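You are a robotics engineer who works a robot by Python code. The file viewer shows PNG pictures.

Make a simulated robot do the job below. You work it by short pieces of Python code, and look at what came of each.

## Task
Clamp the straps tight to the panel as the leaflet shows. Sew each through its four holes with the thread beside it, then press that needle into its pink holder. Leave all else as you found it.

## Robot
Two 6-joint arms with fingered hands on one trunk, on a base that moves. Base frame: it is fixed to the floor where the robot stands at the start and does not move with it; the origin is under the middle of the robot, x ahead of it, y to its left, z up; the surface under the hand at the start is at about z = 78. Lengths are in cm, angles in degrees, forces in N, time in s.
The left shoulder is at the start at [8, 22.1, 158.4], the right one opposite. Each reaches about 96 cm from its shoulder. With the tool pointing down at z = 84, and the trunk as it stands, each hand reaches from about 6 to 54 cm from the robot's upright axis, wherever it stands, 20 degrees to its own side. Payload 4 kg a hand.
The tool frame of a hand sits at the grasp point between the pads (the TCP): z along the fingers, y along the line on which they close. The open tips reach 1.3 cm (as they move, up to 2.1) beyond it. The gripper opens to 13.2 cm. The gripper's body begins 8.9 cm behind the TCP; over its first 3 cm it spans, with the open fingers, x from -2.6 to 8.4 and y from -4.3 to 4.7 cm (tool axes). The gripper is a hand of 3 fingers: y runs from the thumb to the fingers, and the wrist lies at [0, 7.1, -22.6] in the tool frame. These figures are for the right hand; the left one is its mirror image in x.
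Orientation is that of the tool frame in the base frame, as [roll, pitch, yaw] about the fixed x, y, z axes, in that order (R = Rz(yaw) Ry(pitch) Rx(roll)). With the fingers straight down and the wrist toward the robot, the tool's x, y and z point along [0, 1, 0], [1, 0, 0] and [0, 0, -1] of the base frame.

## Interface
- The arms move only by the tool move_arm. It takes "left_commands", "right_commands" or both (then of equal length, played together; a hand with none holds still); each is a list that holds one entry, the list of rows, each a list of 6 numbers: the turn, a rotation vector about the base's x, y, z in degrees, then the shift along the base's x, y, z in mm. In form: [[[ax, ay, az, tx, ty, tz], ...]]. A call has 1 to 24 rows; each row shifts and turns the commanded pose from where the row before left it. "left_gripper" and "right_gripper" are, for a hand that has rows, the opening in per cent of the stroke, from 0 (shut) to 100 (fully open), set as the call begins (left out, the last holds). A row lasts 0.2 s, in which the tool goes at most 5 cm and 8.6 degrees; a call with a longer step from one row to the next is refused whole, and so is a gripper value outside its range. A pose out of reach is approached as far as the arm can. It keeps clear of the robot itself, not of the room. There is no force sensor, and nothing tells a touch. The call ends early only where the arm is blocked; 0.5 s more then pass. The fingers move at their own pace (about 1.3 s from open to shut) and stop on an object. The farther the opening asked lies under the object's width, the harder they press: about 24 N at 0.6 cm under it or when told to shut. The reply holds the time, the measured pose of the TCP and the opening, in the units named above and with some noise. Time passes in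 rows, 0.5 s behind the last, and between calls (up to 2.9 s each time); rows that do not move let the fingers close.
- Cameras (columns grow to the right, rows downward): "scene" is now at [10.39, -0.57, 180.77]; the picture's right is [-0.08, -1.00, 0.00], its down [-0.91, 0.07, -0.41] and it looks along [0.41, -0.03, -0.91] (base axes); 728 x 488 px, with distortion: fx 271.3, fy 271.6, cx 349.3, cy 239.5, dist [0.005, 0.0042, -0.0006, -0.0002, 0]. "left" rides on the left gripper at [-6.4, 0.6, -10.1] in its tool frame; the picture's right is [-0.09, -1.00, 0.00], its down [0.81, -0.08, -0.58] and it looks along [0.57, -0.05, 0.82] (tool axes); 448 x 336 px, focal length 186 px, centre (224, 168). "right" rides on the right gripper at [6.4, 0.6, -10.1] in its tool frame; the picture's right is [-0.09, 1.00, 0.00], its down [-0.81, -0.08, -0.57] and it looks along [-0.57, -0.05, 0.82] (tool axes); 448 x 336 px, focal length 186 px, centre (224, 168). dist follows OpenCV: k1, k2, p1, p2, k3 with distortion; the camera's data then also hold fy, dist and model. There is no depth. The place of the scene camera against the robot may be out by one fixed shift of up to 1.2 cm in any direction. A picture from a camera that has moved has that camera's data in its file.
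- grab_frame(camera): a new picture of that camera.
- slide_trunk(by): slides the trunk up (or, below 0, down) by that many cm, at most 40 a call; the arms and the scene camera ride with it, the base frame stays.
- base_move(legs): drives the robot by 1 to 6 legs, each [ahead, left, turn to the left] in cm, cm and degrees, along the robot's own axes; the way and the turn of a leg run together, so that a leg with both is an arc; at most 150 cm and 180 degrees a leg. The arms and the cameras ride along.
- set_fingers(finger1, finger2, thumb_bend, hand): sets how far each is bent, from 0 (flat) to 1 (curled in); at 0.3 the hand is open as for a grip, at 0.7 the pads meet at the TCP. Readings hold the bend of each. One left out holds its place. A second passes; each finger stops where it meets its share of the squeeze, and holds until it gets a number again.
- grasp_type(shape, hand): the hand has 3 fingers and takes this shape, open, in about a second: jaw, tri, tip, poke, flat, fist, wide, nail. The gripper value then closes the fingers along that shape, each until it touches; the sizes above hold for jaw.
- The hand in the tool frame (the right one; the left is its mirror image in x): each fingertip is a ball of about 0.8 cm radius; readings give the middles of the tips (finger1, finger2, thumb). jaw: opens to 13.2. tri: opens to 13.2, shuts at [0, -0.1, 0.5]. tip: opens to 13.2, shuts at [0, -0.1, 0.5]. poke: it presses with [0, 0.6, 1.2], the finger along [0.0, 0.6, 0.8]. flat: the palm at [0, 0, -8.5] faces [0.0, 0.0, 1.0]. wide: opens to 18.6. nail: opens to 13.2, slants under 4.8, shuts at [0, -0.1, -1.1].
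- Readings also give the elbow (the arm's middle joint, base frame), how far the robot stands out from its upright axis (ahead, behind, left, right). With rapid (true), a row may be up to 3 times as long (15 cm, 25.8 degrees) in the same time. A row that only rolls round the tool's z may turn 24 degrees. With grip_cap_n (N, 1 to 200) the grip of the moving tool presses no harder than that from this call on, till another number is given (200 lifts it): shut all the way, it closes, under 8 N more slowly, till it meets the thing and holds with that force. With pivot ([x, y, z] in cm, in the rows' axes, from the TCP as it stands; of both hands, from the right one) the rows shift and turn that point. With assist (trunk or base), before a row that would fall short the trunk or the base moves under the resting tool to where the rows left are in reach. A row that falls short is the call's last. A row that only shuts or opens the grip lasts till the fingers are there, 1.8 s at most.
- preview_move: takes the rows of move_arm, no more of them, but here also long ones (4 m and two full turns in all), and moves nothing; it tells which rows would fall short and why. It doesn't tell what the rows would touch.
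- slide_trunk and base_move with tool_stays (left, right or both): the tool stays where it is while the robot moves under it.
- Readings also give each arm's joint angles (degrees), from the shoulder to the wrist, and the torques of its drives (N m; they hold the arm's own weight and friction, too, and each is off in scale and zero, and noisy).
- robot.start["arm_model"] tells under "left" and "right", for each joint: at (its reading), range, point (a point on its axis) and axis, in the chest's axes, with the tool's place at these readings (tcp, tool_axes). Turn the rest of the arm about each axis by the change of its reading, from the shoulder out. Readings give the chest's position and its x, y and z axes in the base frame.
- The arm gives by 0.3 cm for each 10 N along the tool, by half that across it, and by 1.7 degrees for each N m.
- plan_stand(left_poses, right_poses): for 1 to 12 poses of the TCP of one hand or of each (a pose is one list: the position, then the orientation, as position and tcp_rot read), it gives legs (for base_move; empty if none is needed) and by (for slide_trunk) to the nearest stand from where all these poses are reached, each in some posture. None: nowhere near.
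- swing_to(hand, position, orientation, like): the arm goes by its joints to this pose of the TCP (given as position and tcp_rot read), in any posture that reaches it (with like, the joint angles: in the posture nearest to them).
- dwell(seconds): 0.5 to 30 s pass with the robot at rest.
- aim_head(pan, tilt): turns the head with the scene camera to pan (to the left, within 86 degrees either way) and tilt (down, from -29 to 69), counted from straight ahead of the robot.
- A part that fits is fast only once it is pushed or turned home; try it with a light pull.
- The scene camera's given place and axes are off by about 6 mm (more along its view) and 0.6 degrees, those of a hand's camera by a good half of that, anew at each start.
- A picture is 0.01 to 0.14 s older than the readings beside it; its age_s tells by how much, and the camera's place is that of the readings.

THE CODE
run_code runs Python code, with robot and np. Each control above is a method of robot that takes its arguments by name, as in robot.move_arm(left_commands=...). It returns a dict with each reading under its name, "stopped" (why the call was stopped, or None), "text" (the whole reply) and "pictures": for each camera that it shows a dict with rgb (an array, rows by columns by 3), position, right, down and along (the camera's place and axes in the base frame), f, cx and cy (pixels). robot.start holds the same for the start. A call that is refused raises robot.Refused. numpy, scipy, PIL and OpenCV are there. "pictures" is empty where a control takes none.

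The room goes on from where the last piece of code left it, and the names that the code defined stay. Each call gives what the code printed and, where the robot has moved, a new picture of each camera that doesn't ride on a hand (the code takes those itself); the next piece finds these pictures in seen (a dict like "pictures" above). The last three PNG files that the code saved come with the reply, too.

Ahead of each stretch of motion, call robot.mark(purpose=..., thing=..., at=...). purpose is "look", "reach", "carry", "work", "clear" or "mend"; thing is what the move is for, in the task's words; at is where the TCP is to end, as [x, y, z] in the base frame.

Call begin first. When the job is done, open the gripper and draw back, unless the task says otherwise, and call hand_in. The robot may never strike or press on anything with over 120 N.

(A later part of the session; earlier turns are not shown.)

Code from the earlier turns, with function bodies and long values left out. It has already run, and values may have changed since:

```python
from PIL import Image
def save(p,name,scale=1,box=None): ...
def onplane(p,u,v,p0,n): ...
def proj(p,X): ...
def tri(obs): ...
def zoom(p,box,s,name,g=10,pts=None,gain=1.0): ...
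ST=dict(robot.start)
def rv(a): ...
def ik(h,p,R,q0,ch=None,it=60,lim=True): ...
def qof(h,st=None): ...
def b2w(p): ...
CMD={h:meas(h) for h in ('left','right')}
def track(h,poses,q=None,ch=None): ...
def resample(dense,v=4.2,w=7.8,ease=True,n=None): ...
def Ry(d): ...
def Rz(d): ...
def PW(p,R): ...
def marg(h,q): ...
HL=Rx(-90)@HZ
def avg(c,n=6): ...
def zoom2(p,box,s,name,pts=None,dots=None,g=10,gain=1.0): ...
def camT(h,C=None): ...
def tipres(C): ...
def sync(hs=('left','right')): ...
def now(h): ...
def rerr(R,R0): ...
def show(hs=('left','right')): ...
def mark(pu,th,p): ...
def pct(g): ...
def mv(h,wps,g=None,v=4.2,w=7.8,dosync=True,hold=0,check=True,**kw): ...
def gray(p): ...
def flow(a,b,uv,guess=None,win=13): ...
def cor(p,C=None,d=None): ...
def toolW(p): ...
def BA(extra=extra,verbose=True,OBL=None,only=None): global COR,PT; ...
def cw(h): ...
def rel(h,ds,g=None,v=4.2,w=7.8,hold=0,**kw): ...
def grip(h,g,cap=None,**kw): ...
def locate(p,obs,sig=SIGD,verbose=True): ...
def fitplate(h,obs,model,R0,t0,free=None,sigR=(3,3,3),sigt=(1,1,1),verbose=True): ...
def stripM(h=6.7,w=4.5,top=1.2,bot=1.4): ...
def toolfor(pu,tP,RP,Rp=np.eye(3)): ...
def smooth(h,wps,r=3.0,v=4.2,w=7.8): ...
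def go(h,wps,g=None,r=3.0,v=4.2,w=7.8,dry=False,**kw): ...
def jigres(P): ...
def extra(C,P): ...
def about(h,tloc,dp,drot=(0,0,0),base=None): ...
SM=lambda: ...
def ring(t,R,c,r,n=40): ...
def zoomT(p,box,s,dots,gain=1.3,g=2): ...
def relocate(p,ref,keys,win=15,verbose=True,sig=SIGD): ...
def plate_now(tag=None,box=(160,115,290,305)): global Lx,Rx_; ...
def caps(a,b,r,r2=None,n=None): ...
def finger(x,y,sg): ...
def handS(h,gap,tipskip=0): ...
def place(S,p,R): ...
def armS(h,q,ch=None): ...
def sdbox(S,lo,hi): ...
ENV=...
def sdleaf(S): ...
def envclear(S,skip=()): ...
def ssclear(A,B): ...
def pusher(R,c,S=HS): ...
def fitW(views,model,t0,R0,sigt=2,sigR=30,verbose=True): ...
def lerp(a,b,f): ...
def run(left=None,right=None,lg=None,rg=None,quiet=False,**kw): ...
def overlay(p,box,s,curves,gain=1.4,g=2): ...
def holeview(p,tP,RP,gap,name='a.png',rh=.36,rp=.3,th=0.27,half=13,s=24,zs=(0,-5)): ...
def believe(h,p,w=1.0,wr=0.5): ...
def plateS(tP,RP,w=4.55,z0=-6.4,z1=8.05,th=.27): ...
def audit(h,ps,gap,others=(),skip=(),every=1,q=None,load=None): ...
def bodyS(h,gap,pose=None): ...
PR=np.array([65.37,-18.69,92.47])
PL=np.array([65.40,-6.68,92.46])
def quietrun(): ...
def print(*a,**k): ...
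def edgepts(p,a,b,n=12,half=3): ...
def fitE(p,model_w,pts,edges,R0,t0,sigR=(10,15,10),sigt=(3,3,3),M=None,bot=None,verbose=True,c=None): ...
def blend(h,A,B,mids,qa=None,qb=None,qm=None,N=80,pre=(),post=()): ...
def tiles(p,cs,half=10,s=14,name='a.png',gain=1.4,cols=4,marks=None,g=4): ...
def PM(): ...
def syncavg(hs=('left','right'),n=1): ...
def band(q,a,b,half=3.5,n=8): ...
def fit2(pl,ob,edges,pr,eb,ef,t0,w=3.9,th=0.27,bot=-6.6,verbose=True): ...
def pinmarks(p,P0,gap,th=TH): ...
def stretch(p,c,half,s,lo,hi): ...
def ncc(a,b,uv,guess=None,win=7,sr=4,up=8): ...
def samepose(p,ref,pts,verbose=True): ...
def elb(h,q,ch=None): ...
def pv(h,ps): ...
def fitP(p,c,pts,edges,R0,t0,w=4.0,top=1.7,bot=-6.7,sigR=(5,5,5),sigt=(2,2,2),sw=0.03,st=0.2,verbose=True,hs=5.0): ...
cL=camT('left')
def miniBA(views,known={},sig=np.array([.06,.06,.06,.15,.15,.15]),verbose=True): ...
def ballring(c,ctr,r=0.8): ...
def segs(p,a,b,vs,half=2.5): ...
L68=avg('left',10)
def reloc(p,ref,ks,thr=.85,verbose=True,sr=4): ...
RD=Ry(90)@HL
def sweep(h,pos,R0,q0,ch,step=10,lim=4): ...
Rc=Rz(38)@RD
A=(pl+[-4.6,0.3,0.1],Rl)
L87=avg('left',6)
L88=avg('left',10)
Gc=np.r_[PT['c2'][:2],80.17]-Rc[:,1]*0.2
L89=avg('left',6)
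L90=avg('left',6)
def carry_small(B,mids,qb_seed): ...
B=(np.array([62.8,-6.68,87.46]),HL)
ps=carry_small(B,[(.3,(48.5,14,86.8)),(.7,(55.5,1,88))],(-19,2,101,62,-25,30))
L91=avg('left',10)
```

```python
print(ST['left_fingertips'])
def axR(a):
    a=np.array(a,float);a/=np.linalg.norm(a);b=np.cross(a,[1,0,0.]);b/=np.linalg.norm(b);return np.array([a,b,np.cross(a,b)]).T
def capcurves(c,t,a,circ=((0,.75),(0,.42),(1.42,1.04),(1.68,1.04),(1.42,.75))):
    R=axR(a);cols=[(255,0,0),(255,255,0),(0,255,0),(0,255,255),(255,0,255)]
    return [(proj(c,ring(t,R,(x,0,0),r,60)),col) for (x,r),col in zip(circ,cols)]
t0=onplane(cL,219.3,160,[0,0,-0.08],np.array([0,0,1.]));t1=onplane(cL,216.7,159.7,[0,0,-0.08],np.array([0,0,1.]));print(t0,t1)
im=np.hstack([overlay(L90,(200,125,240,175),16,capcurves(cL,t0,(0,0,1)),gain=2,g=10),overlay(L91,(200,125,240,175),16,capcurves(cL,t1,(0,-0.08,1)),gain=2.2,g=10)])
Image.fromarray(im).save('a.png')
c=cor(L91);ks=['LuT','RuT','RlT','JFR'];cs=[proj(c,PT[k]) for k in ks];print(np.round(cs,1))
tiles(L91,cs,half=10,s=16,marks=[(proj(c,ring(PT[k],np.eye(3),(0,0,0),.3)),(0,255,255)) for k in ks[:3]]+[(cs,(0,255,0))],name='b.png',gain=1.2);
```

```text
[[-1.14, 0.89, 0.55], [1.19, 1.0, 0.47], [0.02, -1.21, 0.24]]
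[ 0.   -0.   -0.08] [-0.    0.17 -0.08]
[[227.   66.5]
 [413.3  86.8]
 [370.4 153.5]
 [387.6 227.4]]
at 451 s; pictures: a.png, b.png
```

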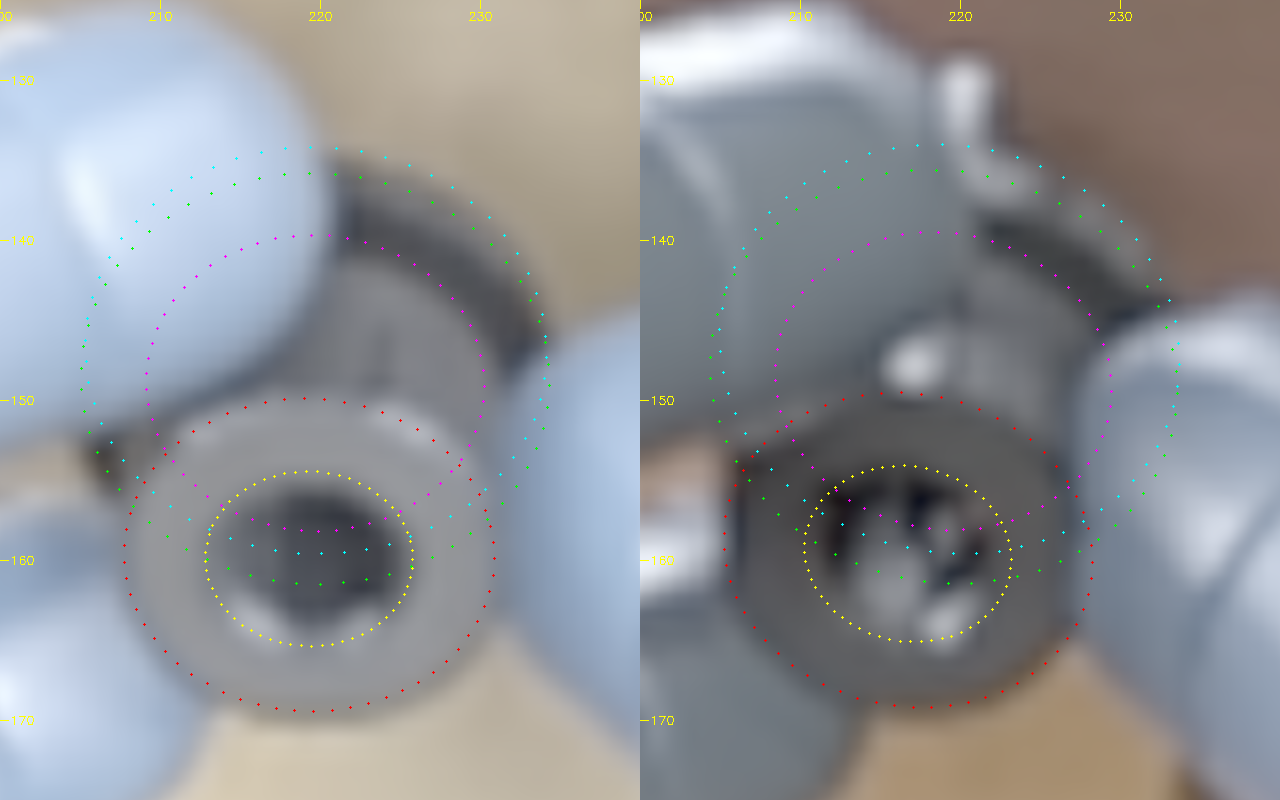

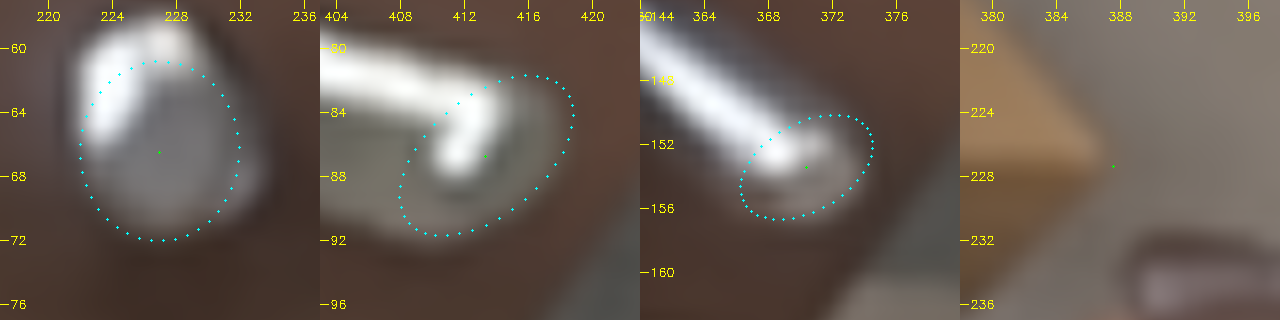

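```python
locate(L91,{'LuT':(227.2,66.0),'RuT':(413.0,87.0),'RlT':(370.6,153.7),'JFR':(387.3,227.2)})
believe('left',L91)
a=np.array([0,-0.075,1.]);a/=np.linalg.norm(a)
def axisframe(a,Rt=HL):
    """frame of a round part in the tool: x along its axis, nearest to the unrolled frame"""
    z=np.array([0,0,1.]);v=np.cross(z,a);s=np.linalg.norm(v)
    return (rv(v/s*np.arcsin(s)) if s>1e-9 else np.eye(3))@Rt.T
RP=axisframe(a);tP=t1+1.68*a
PLl=PL+[0,0,-5];PRl=PR+[0,0,-5]
tg=toolfor(PLl+[-0.25,0,0],tP,RP);print(tg[0],rerr(tg[1],HL))
mv('left',[tg],v=0.5,w=1.5,dosync=False,hold=2)
L92=avg('left',10)
K2=['LuT','RuT','RlT','JFR'];reloc(L92,L91,K2);t,R=toolW(L92);print('mouth',t+R@tP-PLl,R@a)
Image.fromarray(overlay(L92,(200,120,240,175),16,capcurves(cL,t1,a)+[(proj(cor(L92),ring(PLl,np.eye(3),(x,0,0),.3)),(255,255,255)) for x in (0,1.5)],gain=2.2,g=10)).save('a.png')
```

```text
locate [-0.01  0.   -0.01 -0.09 -0.01 -0.01] res px [-0.   0.3  0.3 -0.1 -0.3 -0.3  0.   0.1]
[63.56 -6.84 87.46] [ 0.   -0.    4.29]
t 455.4
left W [63.57 -6.86 87.44] err [ 0.   -0.02 -0.02] rot err [-0.04  0.18 -0.27] gap 0.73 q [-22.1   0.3 102.9  49.6 -19.5  42.1]
[0.95 0.98 0.98 0.83]
locate [-0.03  0.01  0.07 -0.01 -0.05 -0.03] res px [-0.1 -0.1  0.2  0.2 -0.1 -0.2]
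mouth [-0.26 -0.02  0.05] [ 1.   -0.01 -0.  ]
at 456 s; pictures: scene, a.png
```

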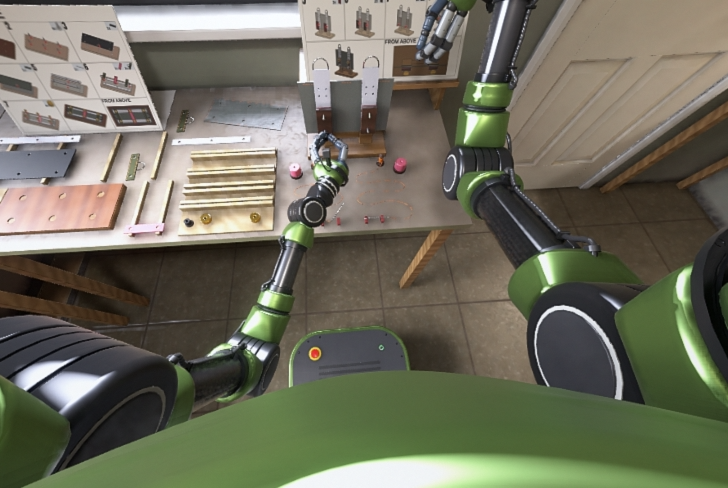

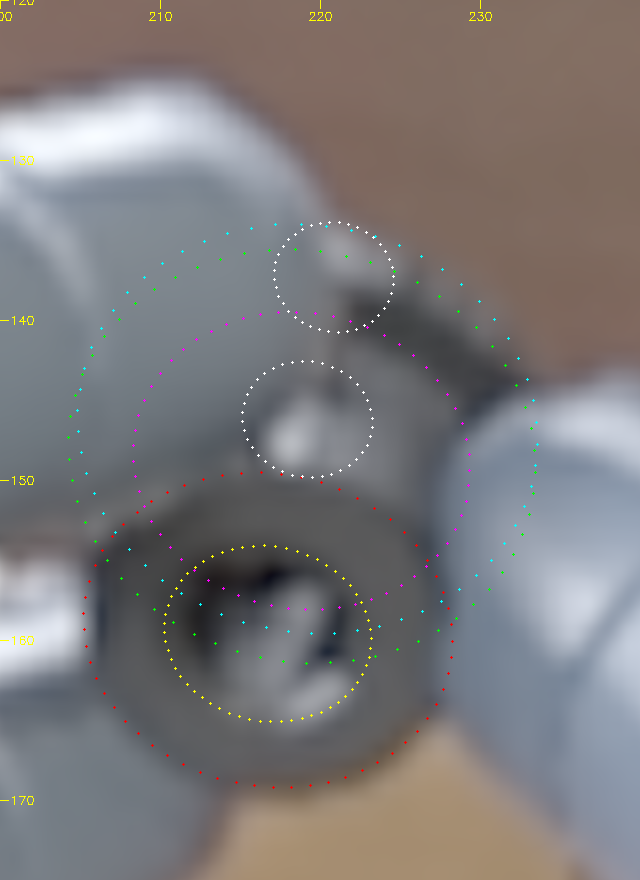

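```python
mark('work','first black cap',cw('left')[0]+[1.9,0,0])
pl,Rl=cw('left')
run(left=[PW(pl+d,Rl) for d in ([0.12,0.015,-0.04],[0.35,0.015,-0.04],[0.6,0.015,-0.04],[0.85,0.015,-0.04])])
def capview(name='a.png',P0=None,ref=None,keys=None,t1_=None,a_=None):
    p=avg('left',8);reloc(p,ref,keys,verbose=False,thr=.75);t,R=toolW(p);print('mouth',t+R@tP-P0,'tips',ST['left_fingertips'])
    Image.fromarray(overlay(p,(195,115,245,180),12,capcurves(cL,t1,a),gain=2.2,g=10)).save(name);return p
L93=capview(P0=PLl,ref=L92,keys=K2)
```

```text
t 456.8
left W [64.52 -6.73 87.49] err [0.1  0.09 0.07] rot err [ 0.01  0.13 -0.18] gap 0.73 q [-21.6   1.5 101.5  50.9 -19.7  40.8]
mouth [0.63 0.02 0.  ] tips [[-1.21, 0.84, 0.53], [1.19, 1.0, 0.47], [0.02, -1.21, 0.24]]
at 457 s; pictures: scene, a.png
```

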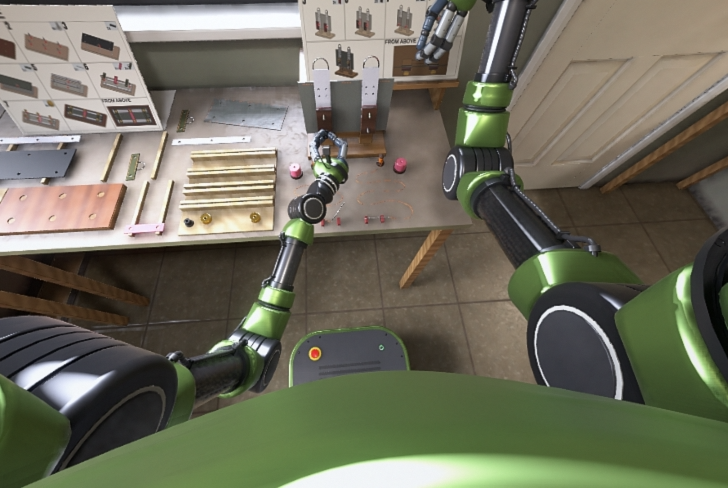

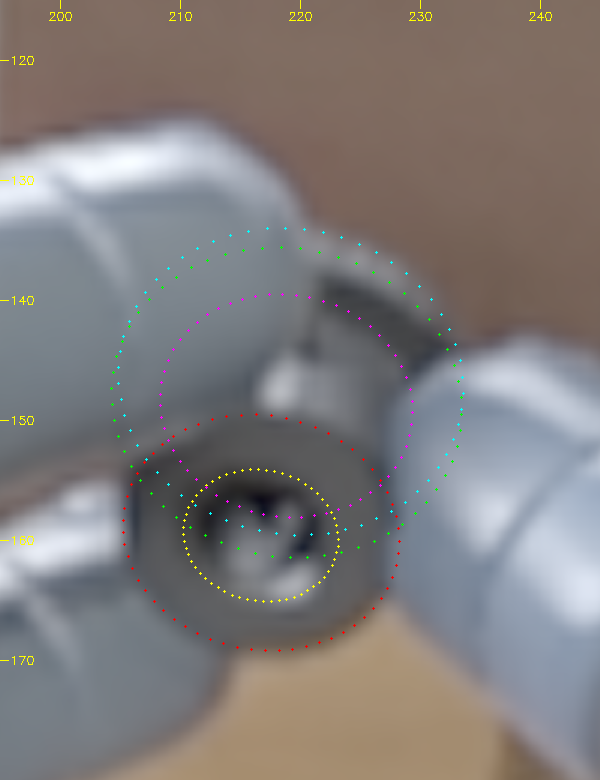

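```python
rel('left',[(1.15,0,0)],v=0.3)
L94=capview(P0=PLl,ref=L93,keys=K2);save(L94,'b.png',2);print(ST['left_joint torques'])
```

```text
t 461.0
left W [65.1  -6.85 87.56] err [-0.46 -0.03  0.14] rot err [-0.14 -0.   -0.11] gap 0.62 q [-21.2   2.7 100.   52.1 -19.8  39.6]
mouth [1.25 0.05 0.1 ] tips [[-1.21, 0.84, 0.53], [1.19, 1.0, 0.47], [0.02, -1.21, 0.24]]
[-1.02, 11.67, -0.04, 8.23, 0.52, 0.43, -0.15]
at 461 s; pictures: scene, a.png, b.png
```

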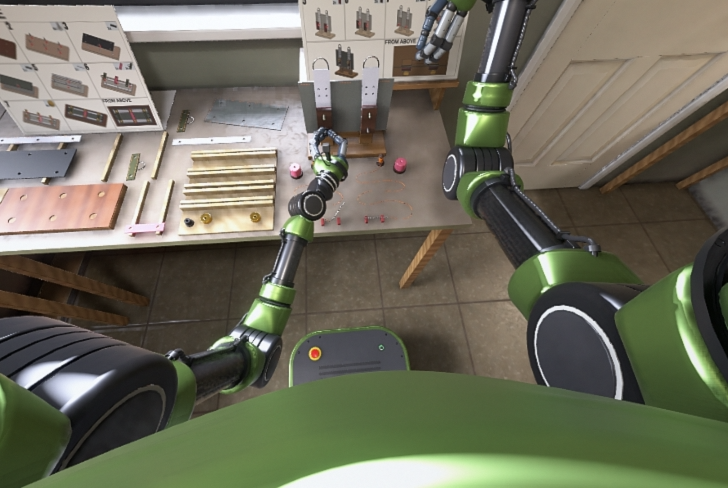

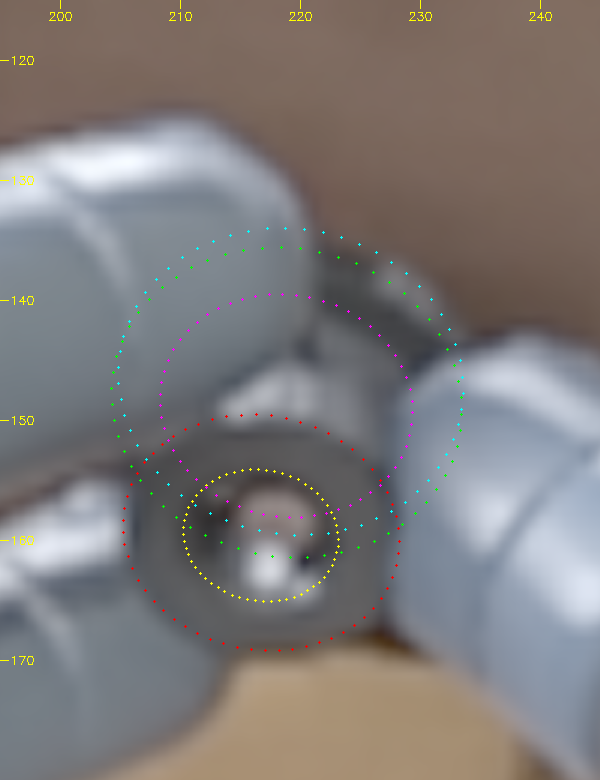

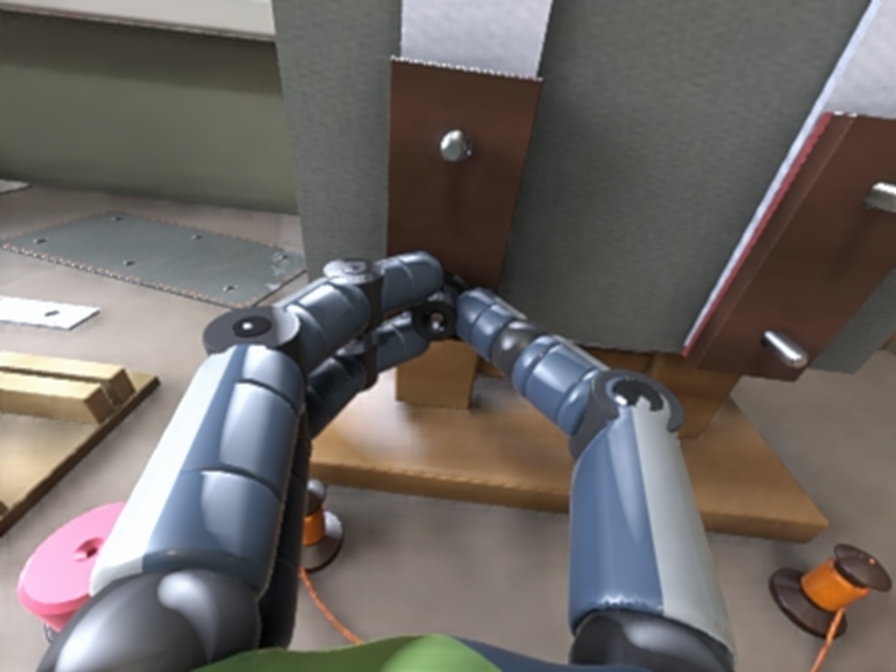

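```python
p=L94;c=cor(p)
E={'L':edgepts(p,(195.3,33),(193.5,120)),'R':edgepts(p,(270,43),(252,135)),'T':edgepts(p,(200,30.5),(266,39.5),half=2)}
t,R=fitP(p,c,{},E,np.eye(3),np.array([66.9,-6.68,92.42]),w=3.93,top=1.77,sw=0.01,st=0.02,sigt=(1,1,0.04),sigR=(2,5,2))
print([ (t+R@[0,0,z]).round(2) for z in (1.77,0,-5)])
R94=avg('right',10);zoom(R94,(195,50,255,200),7,'b.png',gain=1.4)
S94=avg('scene',8);zoom(S94,(295,50,400,175),8,'c.png',gain=1.3)
zoom(L94,(330,40,448,200),6,'a.png',gain=1.6);
```

```text
u [66.62 -6.75 92.45] rot(roll,pitch,twist) [ 1.27 -1.07  0.02] w,bot,top 3.9299570460186652 -6.7 1.7769136406562325 sd [0.07 0.01 0.02 0.18 1.28 2.  ] res [] 0.44
[array([66.58, -6.79, 94.22]), array([66.62, -6.75, 92.45]), array([66.71, -6.64, 87.45])]
at 465 s; pictures: b.png, c.png, a.png
```

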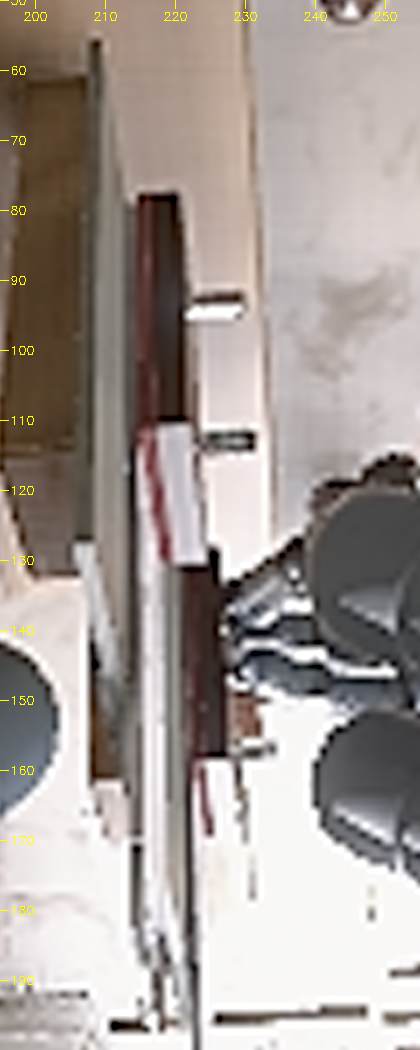

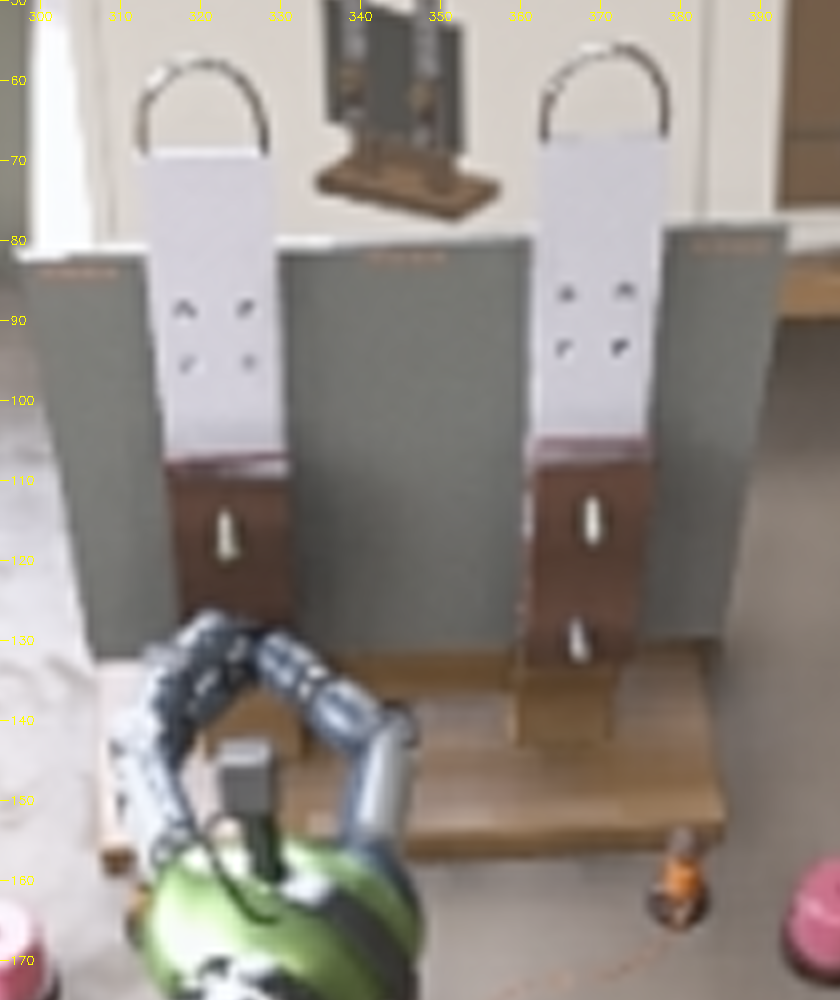

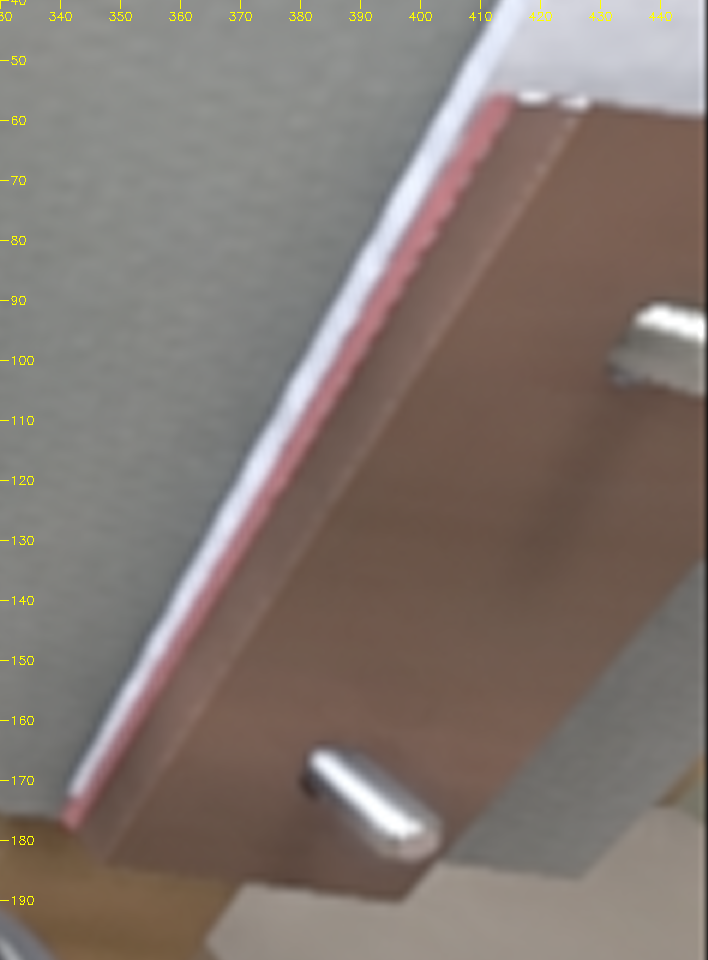

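```python
rel('left',[(0.35,0,0)],v=0.2)
L95=capview('a.png',P0=PLl,ref=L94,keys=K2)
rel('left',[(-1.1,0,0)],v=0.4)
L96=capview('b.png',P0=PLl,ref=L94,keys=K2)
```

```text
t 468.1
left W [65.19 -6.77 87.49] err [-0.73  0.06  0.07] rot err [-0.03 -0.05 -0.19] gap 0.68 q [-21.1   3.   99.5  52.6 -19.7  39. ]
mouth [ 1.35 -0.    0.1 ] tips [[-1.21, 0.84, 0.53], [1.15, 1.08, 0.43], [0.02, -1.21, 0.24]]
t 469.8
left W [65.09 -6.8  87.55] err [0.28 0.02 0.13] rot err [-0.04 -0.05 -0.29] gap 0.61 q [-21.3   2.3 100.5  51.9 -19.8  39.7]
mouth [ 1.21 -0.01  0.11] tips [[-1.21, 0.84, 0.53], [1.15, 1.08, 0.43], [-0.08, -1.25, 0.36]]
at 470 s; pictures: scene, a.png, b.png
```

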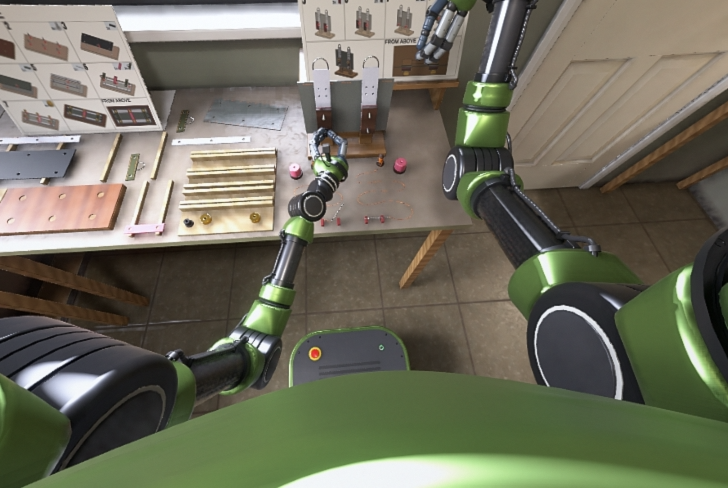

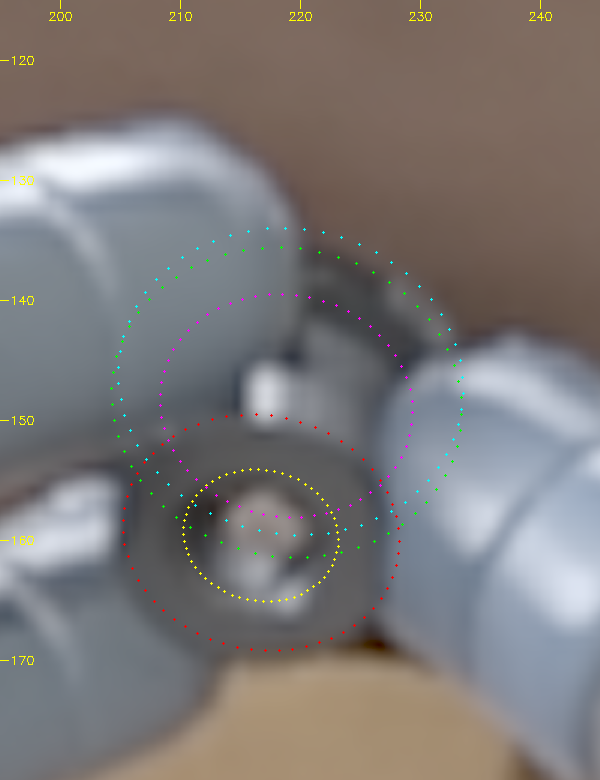

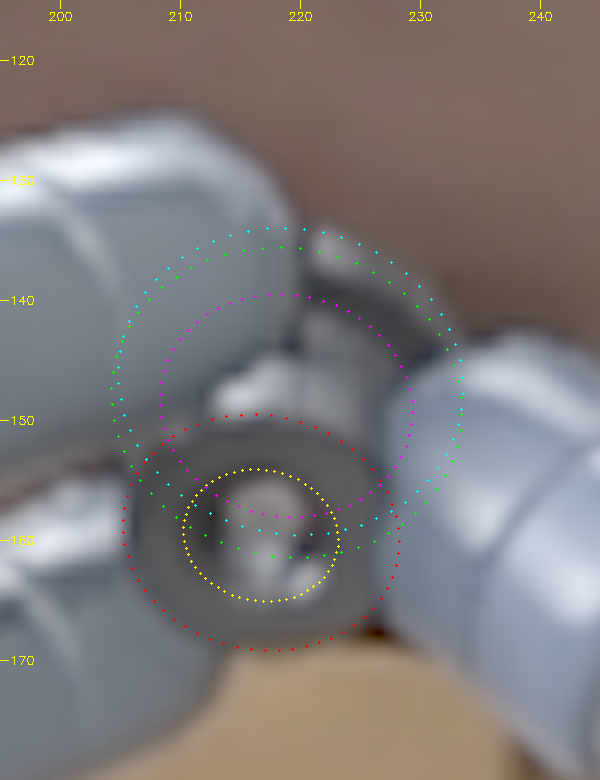

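```python
ENV['stackL']=((66.7,-8.7,85.6),(68.2,-4.7,94.4));ENV['stackR']=((66.7,-20.7,85.6),(68.2,-16.7,94.4));ENV['capL']=((65,-7.5,86.6),(66.7,-5.9,88.3))
def fetch(B,mids,seed,back=3.0):
    pl,Rl=cw('left');A=(pl+[-back,0,0],Rl)
    qa,_=ik('left',*PW(*A),qof('left'));qb,_=ik('left',*PW(*B),seed)
    d=blend('left',A,B,mids,qa=qa,qb=qb,pre=[(pl,Rl)])
    ps=resample(d,w=8.3);Q,E_=track('left',ps);print(len(ps),'margin',min(marg('left',q) for q in Q),'j3',Q[:,2].max(),[elb('left',q).tolist() for q in Q][::2])
    return ps
Rc=Rz(60)@RD
Gc=np.r_[PT['c1'][:2],80.17]-Rc[:,1]*0.1
B=(Gc+[-0.4,0,3.6],Ry(-5)@Rc)
ps=fetch(B,[(.3,(55,4,89)),(.65,(47.5,20,88.5))],(32,10,118,31,-99,140))
audit('left',ps,1.8,every=2)
audit('left',[PW(Gc+[0,0,z],Rc) for z in (2,1,0)],1.75,q=(32,10,118,31,-99,140),skip=('c1','rack','table'))
```

```text
15 margin 8.291258780098332 j3 138.70874121990167 [[10.4, 20.9, -37.5], [5.9, 22.5, -37.6], [3.9, 22.5, -37.5], [4.8, 21.8, -37.6], [8.2, 22.7, -37.6], [11.6, 24.8, -37.3], [14.3, 27.0, -36.7], [16.0, 28.5, -36.0]]
[62.8 -6.8 87.4] [-22.  -0. 103.  49. -19.  43.]  env 1.0 capL [] 
[58.2 -1.4 88.4] [-16.  -8. 119.  39. -34.  66.]  env 4.8 holdL [] 
[54.3  5.4 89.1] [ -5. -11. 131.  40. -52.  82.]  env 6.5 rails [] 
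[50.8 12.4 89.2] [  9.  -9. 138.  44. -70.  93.]  env 6.4 rails [] 
[47.8 19.3 88.6] [ 21.  -4. 138.  47. -86. 105.]  env 6.1 rails [] 
[45.9 24.5 87.2] [ 29.   2. 134.  47. -96. 117.]  env 4.9 n1 [] 
[44.7 28.5 85.3] [  32.    8.  128.   43. -102.  128.]  env 3.5 n1 [] 
[44.1 31.1 83.8] [  34.   11.  122.   40. -105.  134.]  env 2.3 c1 [] 
[44.5 31.1 82.2] [  33.   13.  118.   37. -106.  135.]  env 1.8 rails [] 
[44.5 31.1 81.2] [  33.   12.  117.   37. -105.  134.]  env 1.2 rails [] 
[44.5 31.1 80.2] [  33.   11.  116.   36. -104.  133.]  env 0.5 rails []
at 470 s; pictures: none, as the robot has not moved
```

```python
mark('clear','first black cap',b2w(ps[0][0]))
run(left=[CMD['left']]*2+ps[:1],lg=pct(1.85),quiet=True)
L97=avg('left',6);save(L97,'c.png',2)
mark('reach','second black cap',Gc)
run(left=ps[1:]+[ps[-1]])
L98=avg('left',10)
zoom2(L98,(170,100,310,210),8,'a.png',pts=[PT['c1'],PT['n1']],gain=1.8);print(ST['left_fingertips'],proj(cor(L98),PT['c1']))
```

```text
t 475.1
left W [43.86 31.14 83.87] err [-0.23  0.01  0.1 ] rot err [-0.11 -0.04  0.3 ] gap 2.04 q [  34.8   10.7  123.3   40.2 -105.2  134.7]
[[-1.17, 1.71, 0.5], [1.25, 1.7, 0.53], [0.03, -1.85, 0.39]] [222.45 133.66]
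at 475 s; pictures: scene, c.png, a.png
```

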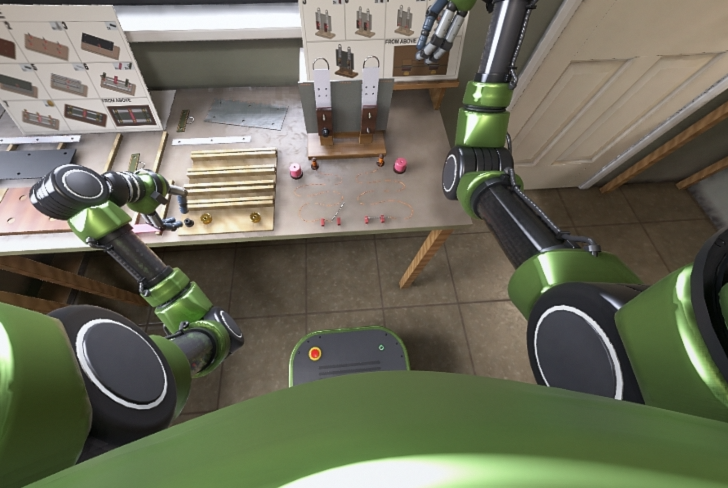

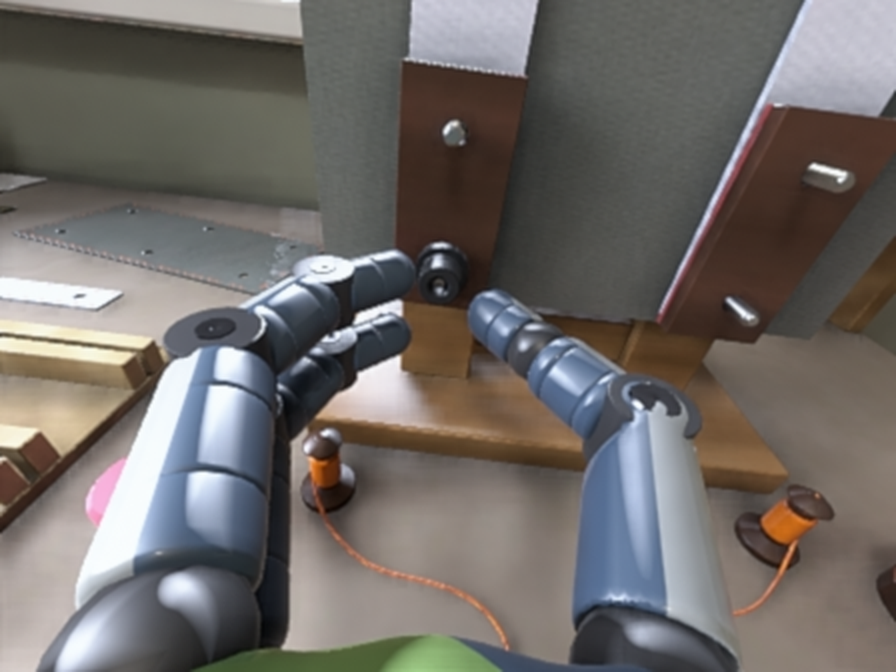

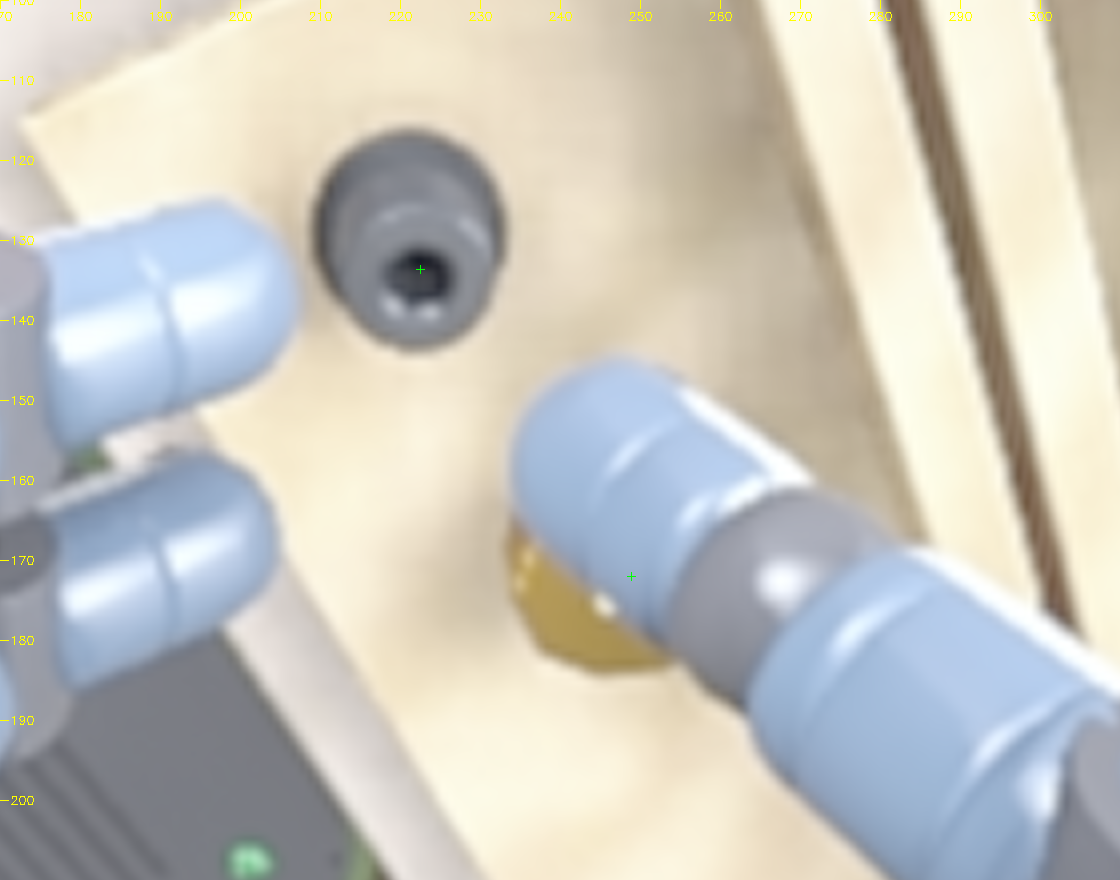

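```python
locate(L98,{'c1':(222.2,134.6)});believe('left',L98,w=0.7)
Gc=np.r_[PT['c1'][:2],80.17]-Rc[:,1]*0.12+[-0.08,0,0]
mv('left',[(Gc+[0,0,1.6],Rc),(Gc,Rc)],v=1.0,w=3,dosync=False)
r=grip('left',0,cap=8);assert 0.5<r['left_finger_gap']<1.1
L99=avg('left',4);zoom(L99,(170,110,290,210),5,'c.png',gain=1.8)
del ENV['c1']
B=(np.array([62.8,-18.85,87.46]),Rz(4.3)@HL)
ps=carry_small(B,[(.3,(48,20,87)),(.7,(55.5,-4,88))],(-34,10,91,25,-13,66))
audit('left',ps,0.8,every=2)
mark('carry','second black cap',(65.1,-18.85,87.46))
run(left=ps+[ps[-1]]*2)
L100=avg('left',10);save(L100,'b.png',2.5);print(ST['left_fingertips'])
Image.fromarray(overlay(L100,(200,120,240,175),16,capcurves(cL,t1,a),gain=2.2,g=10)).save('a.png')
```

```text
locate [ 0.04  0.04 -0.02  0.01 -0.01 -0.  ] res px [ 0.  -0.2]
t 479.5
left W [44.58 31.08 80.21] err [ 0.15 -0.03  0.04] rot err [ 0.21  0.14 -0.12] gap 2.04 q [  32.5   10.8  117.1   36.2 -104.   133. ]
t 480.8 gap 0.71 [[-1.17, 1.05, 0.6], [1.2, 1.07, 0.52], [0.0, -1.3, 0.44]] [0.68, 0.68, 0.67]
18 margin 9.260261703489107 j3 135.8334805381193 [[17.0, 28.7, -35.8], [14.5, 24.5, -36.9], [11.4, 22.0, -37.4], [10.3, 21.0, -37.5], [10.9, 19.7, -37.4], [12.6, 18.0, -37.0]]
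[44.4 31.1 81.9] [  32.   12.  118.   37. -106.  135.]  env 1.9 rails [] 
[46.2 25.7 85.2] [  23.    8.  128.   31. -101.  133.]  env 3.5 n1 [] 
[48.2 19.4 87.1] [ 10.   4. 135.  22. -93. 130.]  env 5.1 rails [] 
[50.1 12.9 87.9] [ -4.   1. 136.  11. -83. 129.]  env 5.4 rails [] 
[52.1  6.3 88.1] [-17.  -1. 133.   0. -72. 128.]  env 5.8 rails [] 
[54.2 -0.2 88.1] [-27.  -0. 127.  -9. -61. 128.]  env 6.3 holdL [] 
[56.5 -6.7 87.9] [-34.   1. 118. -16. -47. 125.]  env 6.3 bobL [] 
[ 58.9 -13.   87.7] [-38.   3. 107. -19. -31. 119.]  env 6.2 capL [] 
[ 61.2 -18.7  87.5] [-38.   7.  95. -11. -12. 101.]  env 2.9 pinRl [] 
[ 62.8 -18.8  87.5] [-37.   9.  92.  -4. -11.  94.]  env 1.5 pinRl [] 
t 485.4
left W [ 63.04 -18.94  87.45] err [ 0.24 -0.09 -0.01] rot err [ 0.03  0.17 -0.04] gap 0.71 q [-37.4   8.5  92.9  -4.5 -11.3  94.4]
[[-1.17, 1.05, 0.6], [1.2, 1.07, 0.52], [-0.09, -1.15, 0.42]]
at 485 s; pictures: scene, c.png, b.png, a.png
```

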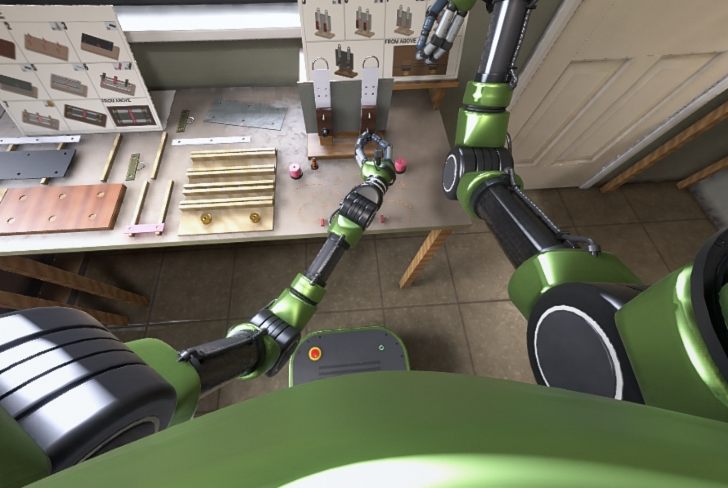

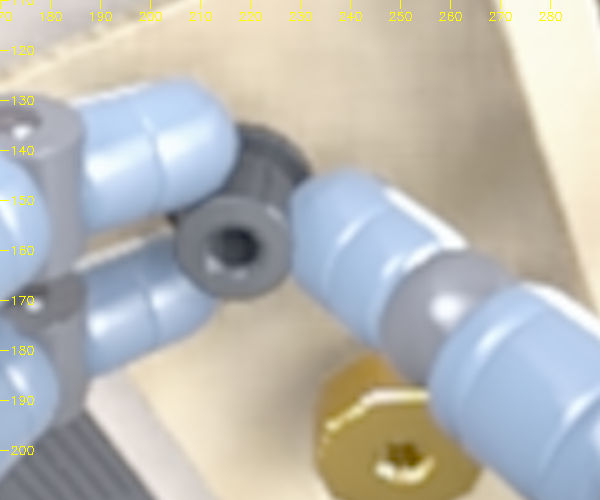

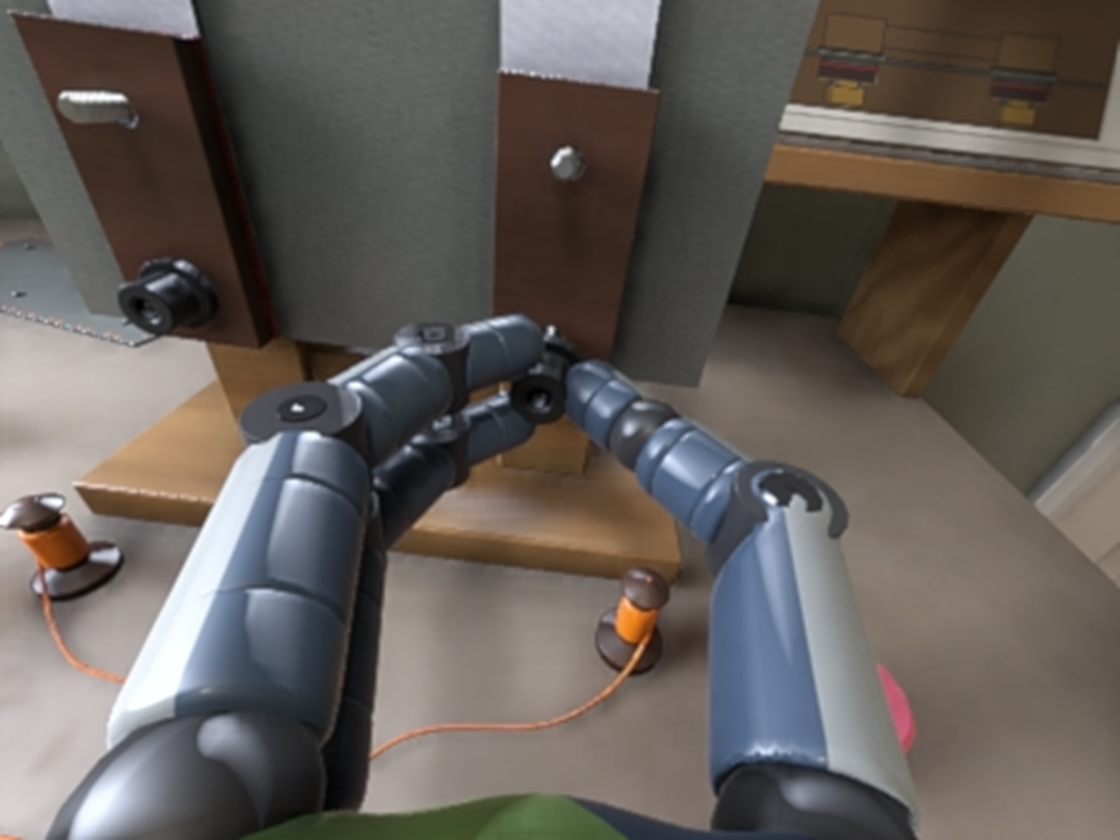

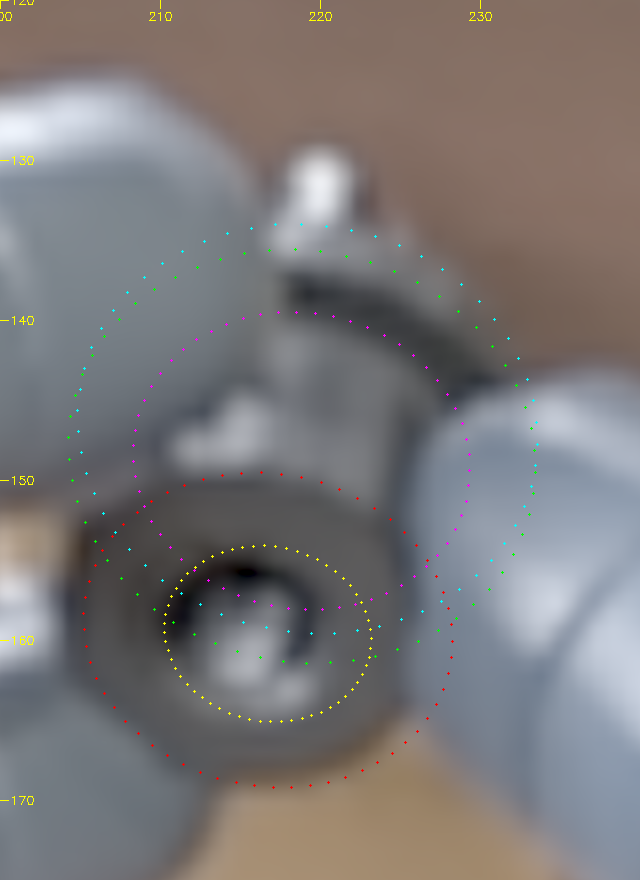

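```python
t1=onplane(cL,215.0,159.3,[0,0,-0.08],np.array([0,0,1.]));a=np.array([0,-0.08,1.]);a/=np.linalg.norm(a);print(t1)
Image.fromarray(overlay(L100,(200,120,240,175),14,capcurves(cL,t1,a),gain=2.2,g=10)).save('a.png')
c=cor(L100);ks=['RuT','LuT','JFL','JFR'];cs=[proj(c,PT[k]) for k in ks];print(np.round(cs,1))
tiles(L100,cs,half=10,s=16,marks=[(proj(c,ring(PT[k],np.eye(3),(0,0,0),.3)),(0,255,255)) for k in ks[:2]]+[(cs,(0,255,0))],name='b.png',gain=1.2);
```

```text
[-0.02  0.28 -0.08]
[[225.5  67.8]
 [ 28.1  44.7]
 [ 29.6 195.7]
 [272.2 224.9]]
at 485 s; pictures: a.png, b.png
```

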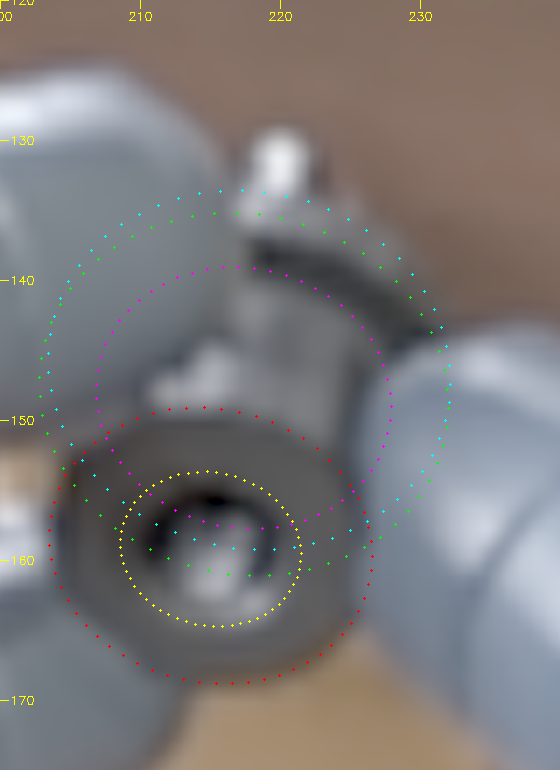

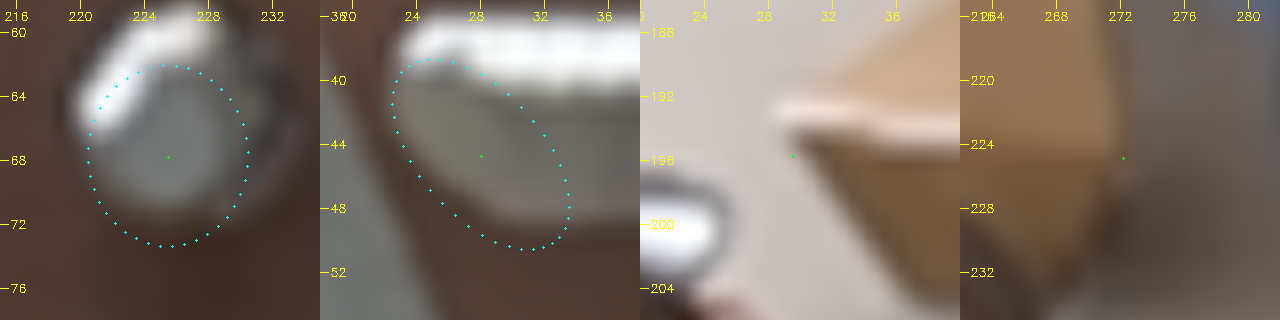

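```python
locate(L100,{'RuT':(225.3,66.5),'LuT':(27.3,43.3),'JFL':(29.2,194.5),'JFR':(272.2,224.2)});believe('left',L100)
RP=axisframe(a);tP=t1+1.68*a
tg=toolfor(PRl+[-0.25,0,0],tP,RP);print(tg[0]-cw('left')[0],rerr(tg[1],cw('left')[1]))
mv('left',[tg],v=0.5,w=1.5,dosync=False,hold=2)
K3=['RuT','LuT','JFL','JFR']
L101=capview(P0=PRl,ref=L100,keys=K3)
t,R=toolW(L101);e=t+R@tP-PRl
assert np.abs(e[1:]).max()<0.15
mark('work','second black cap',cw('left')[0]+[1.6,0,0])
pl,Rl=cw('left')
run(left=[PW(pl+[x,-e[1],-e[2]],Rl) for x in (0.1,0.35,0.6,0.85)])
L102=capview(P0=PRl,ref=L101,keys=K3)
```

```text
locate [-0.02 -0.02 -0.06 -0.04  0.07  0.03] res px [ 0.   0.   0.1 -0.1  0.   0.4 -0.2  0.1]
[0.52 0.01 0.06] [ 0.01 -0.12  0.28]
t 489.9
left W [ 63.48 -18.87  87.51] err [-0.06  0.09  0.06] rot err [ 0.03  0.24 -0.21] gap 0.67 q [-37.1   9.1  92.4  -2.7 -11.3  92.6]
mouth [-0.3  -0.    0.04] tips [[-1.17, 1.05, 0.6], [1.2, 1.07, 0.52], [-0.09, -1.15, 0.42]]
t 491.3
left W [ 64.35 -18.93  87.38] err [-0.04  0.03 -0.02] rot err [ 0.03  0.15 -0.29] gap 0.57 q [-36.4  10.   91.    0.4 -10.9  89.5]
mouth [ 0.49  0.03 -0.07] tips [[-1.17, 1.05, 0.6], [1.2, 1.07, 0.52], [0.06, -1.15, 0.42]]
at 491 s; pictures: scene, a.png
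```

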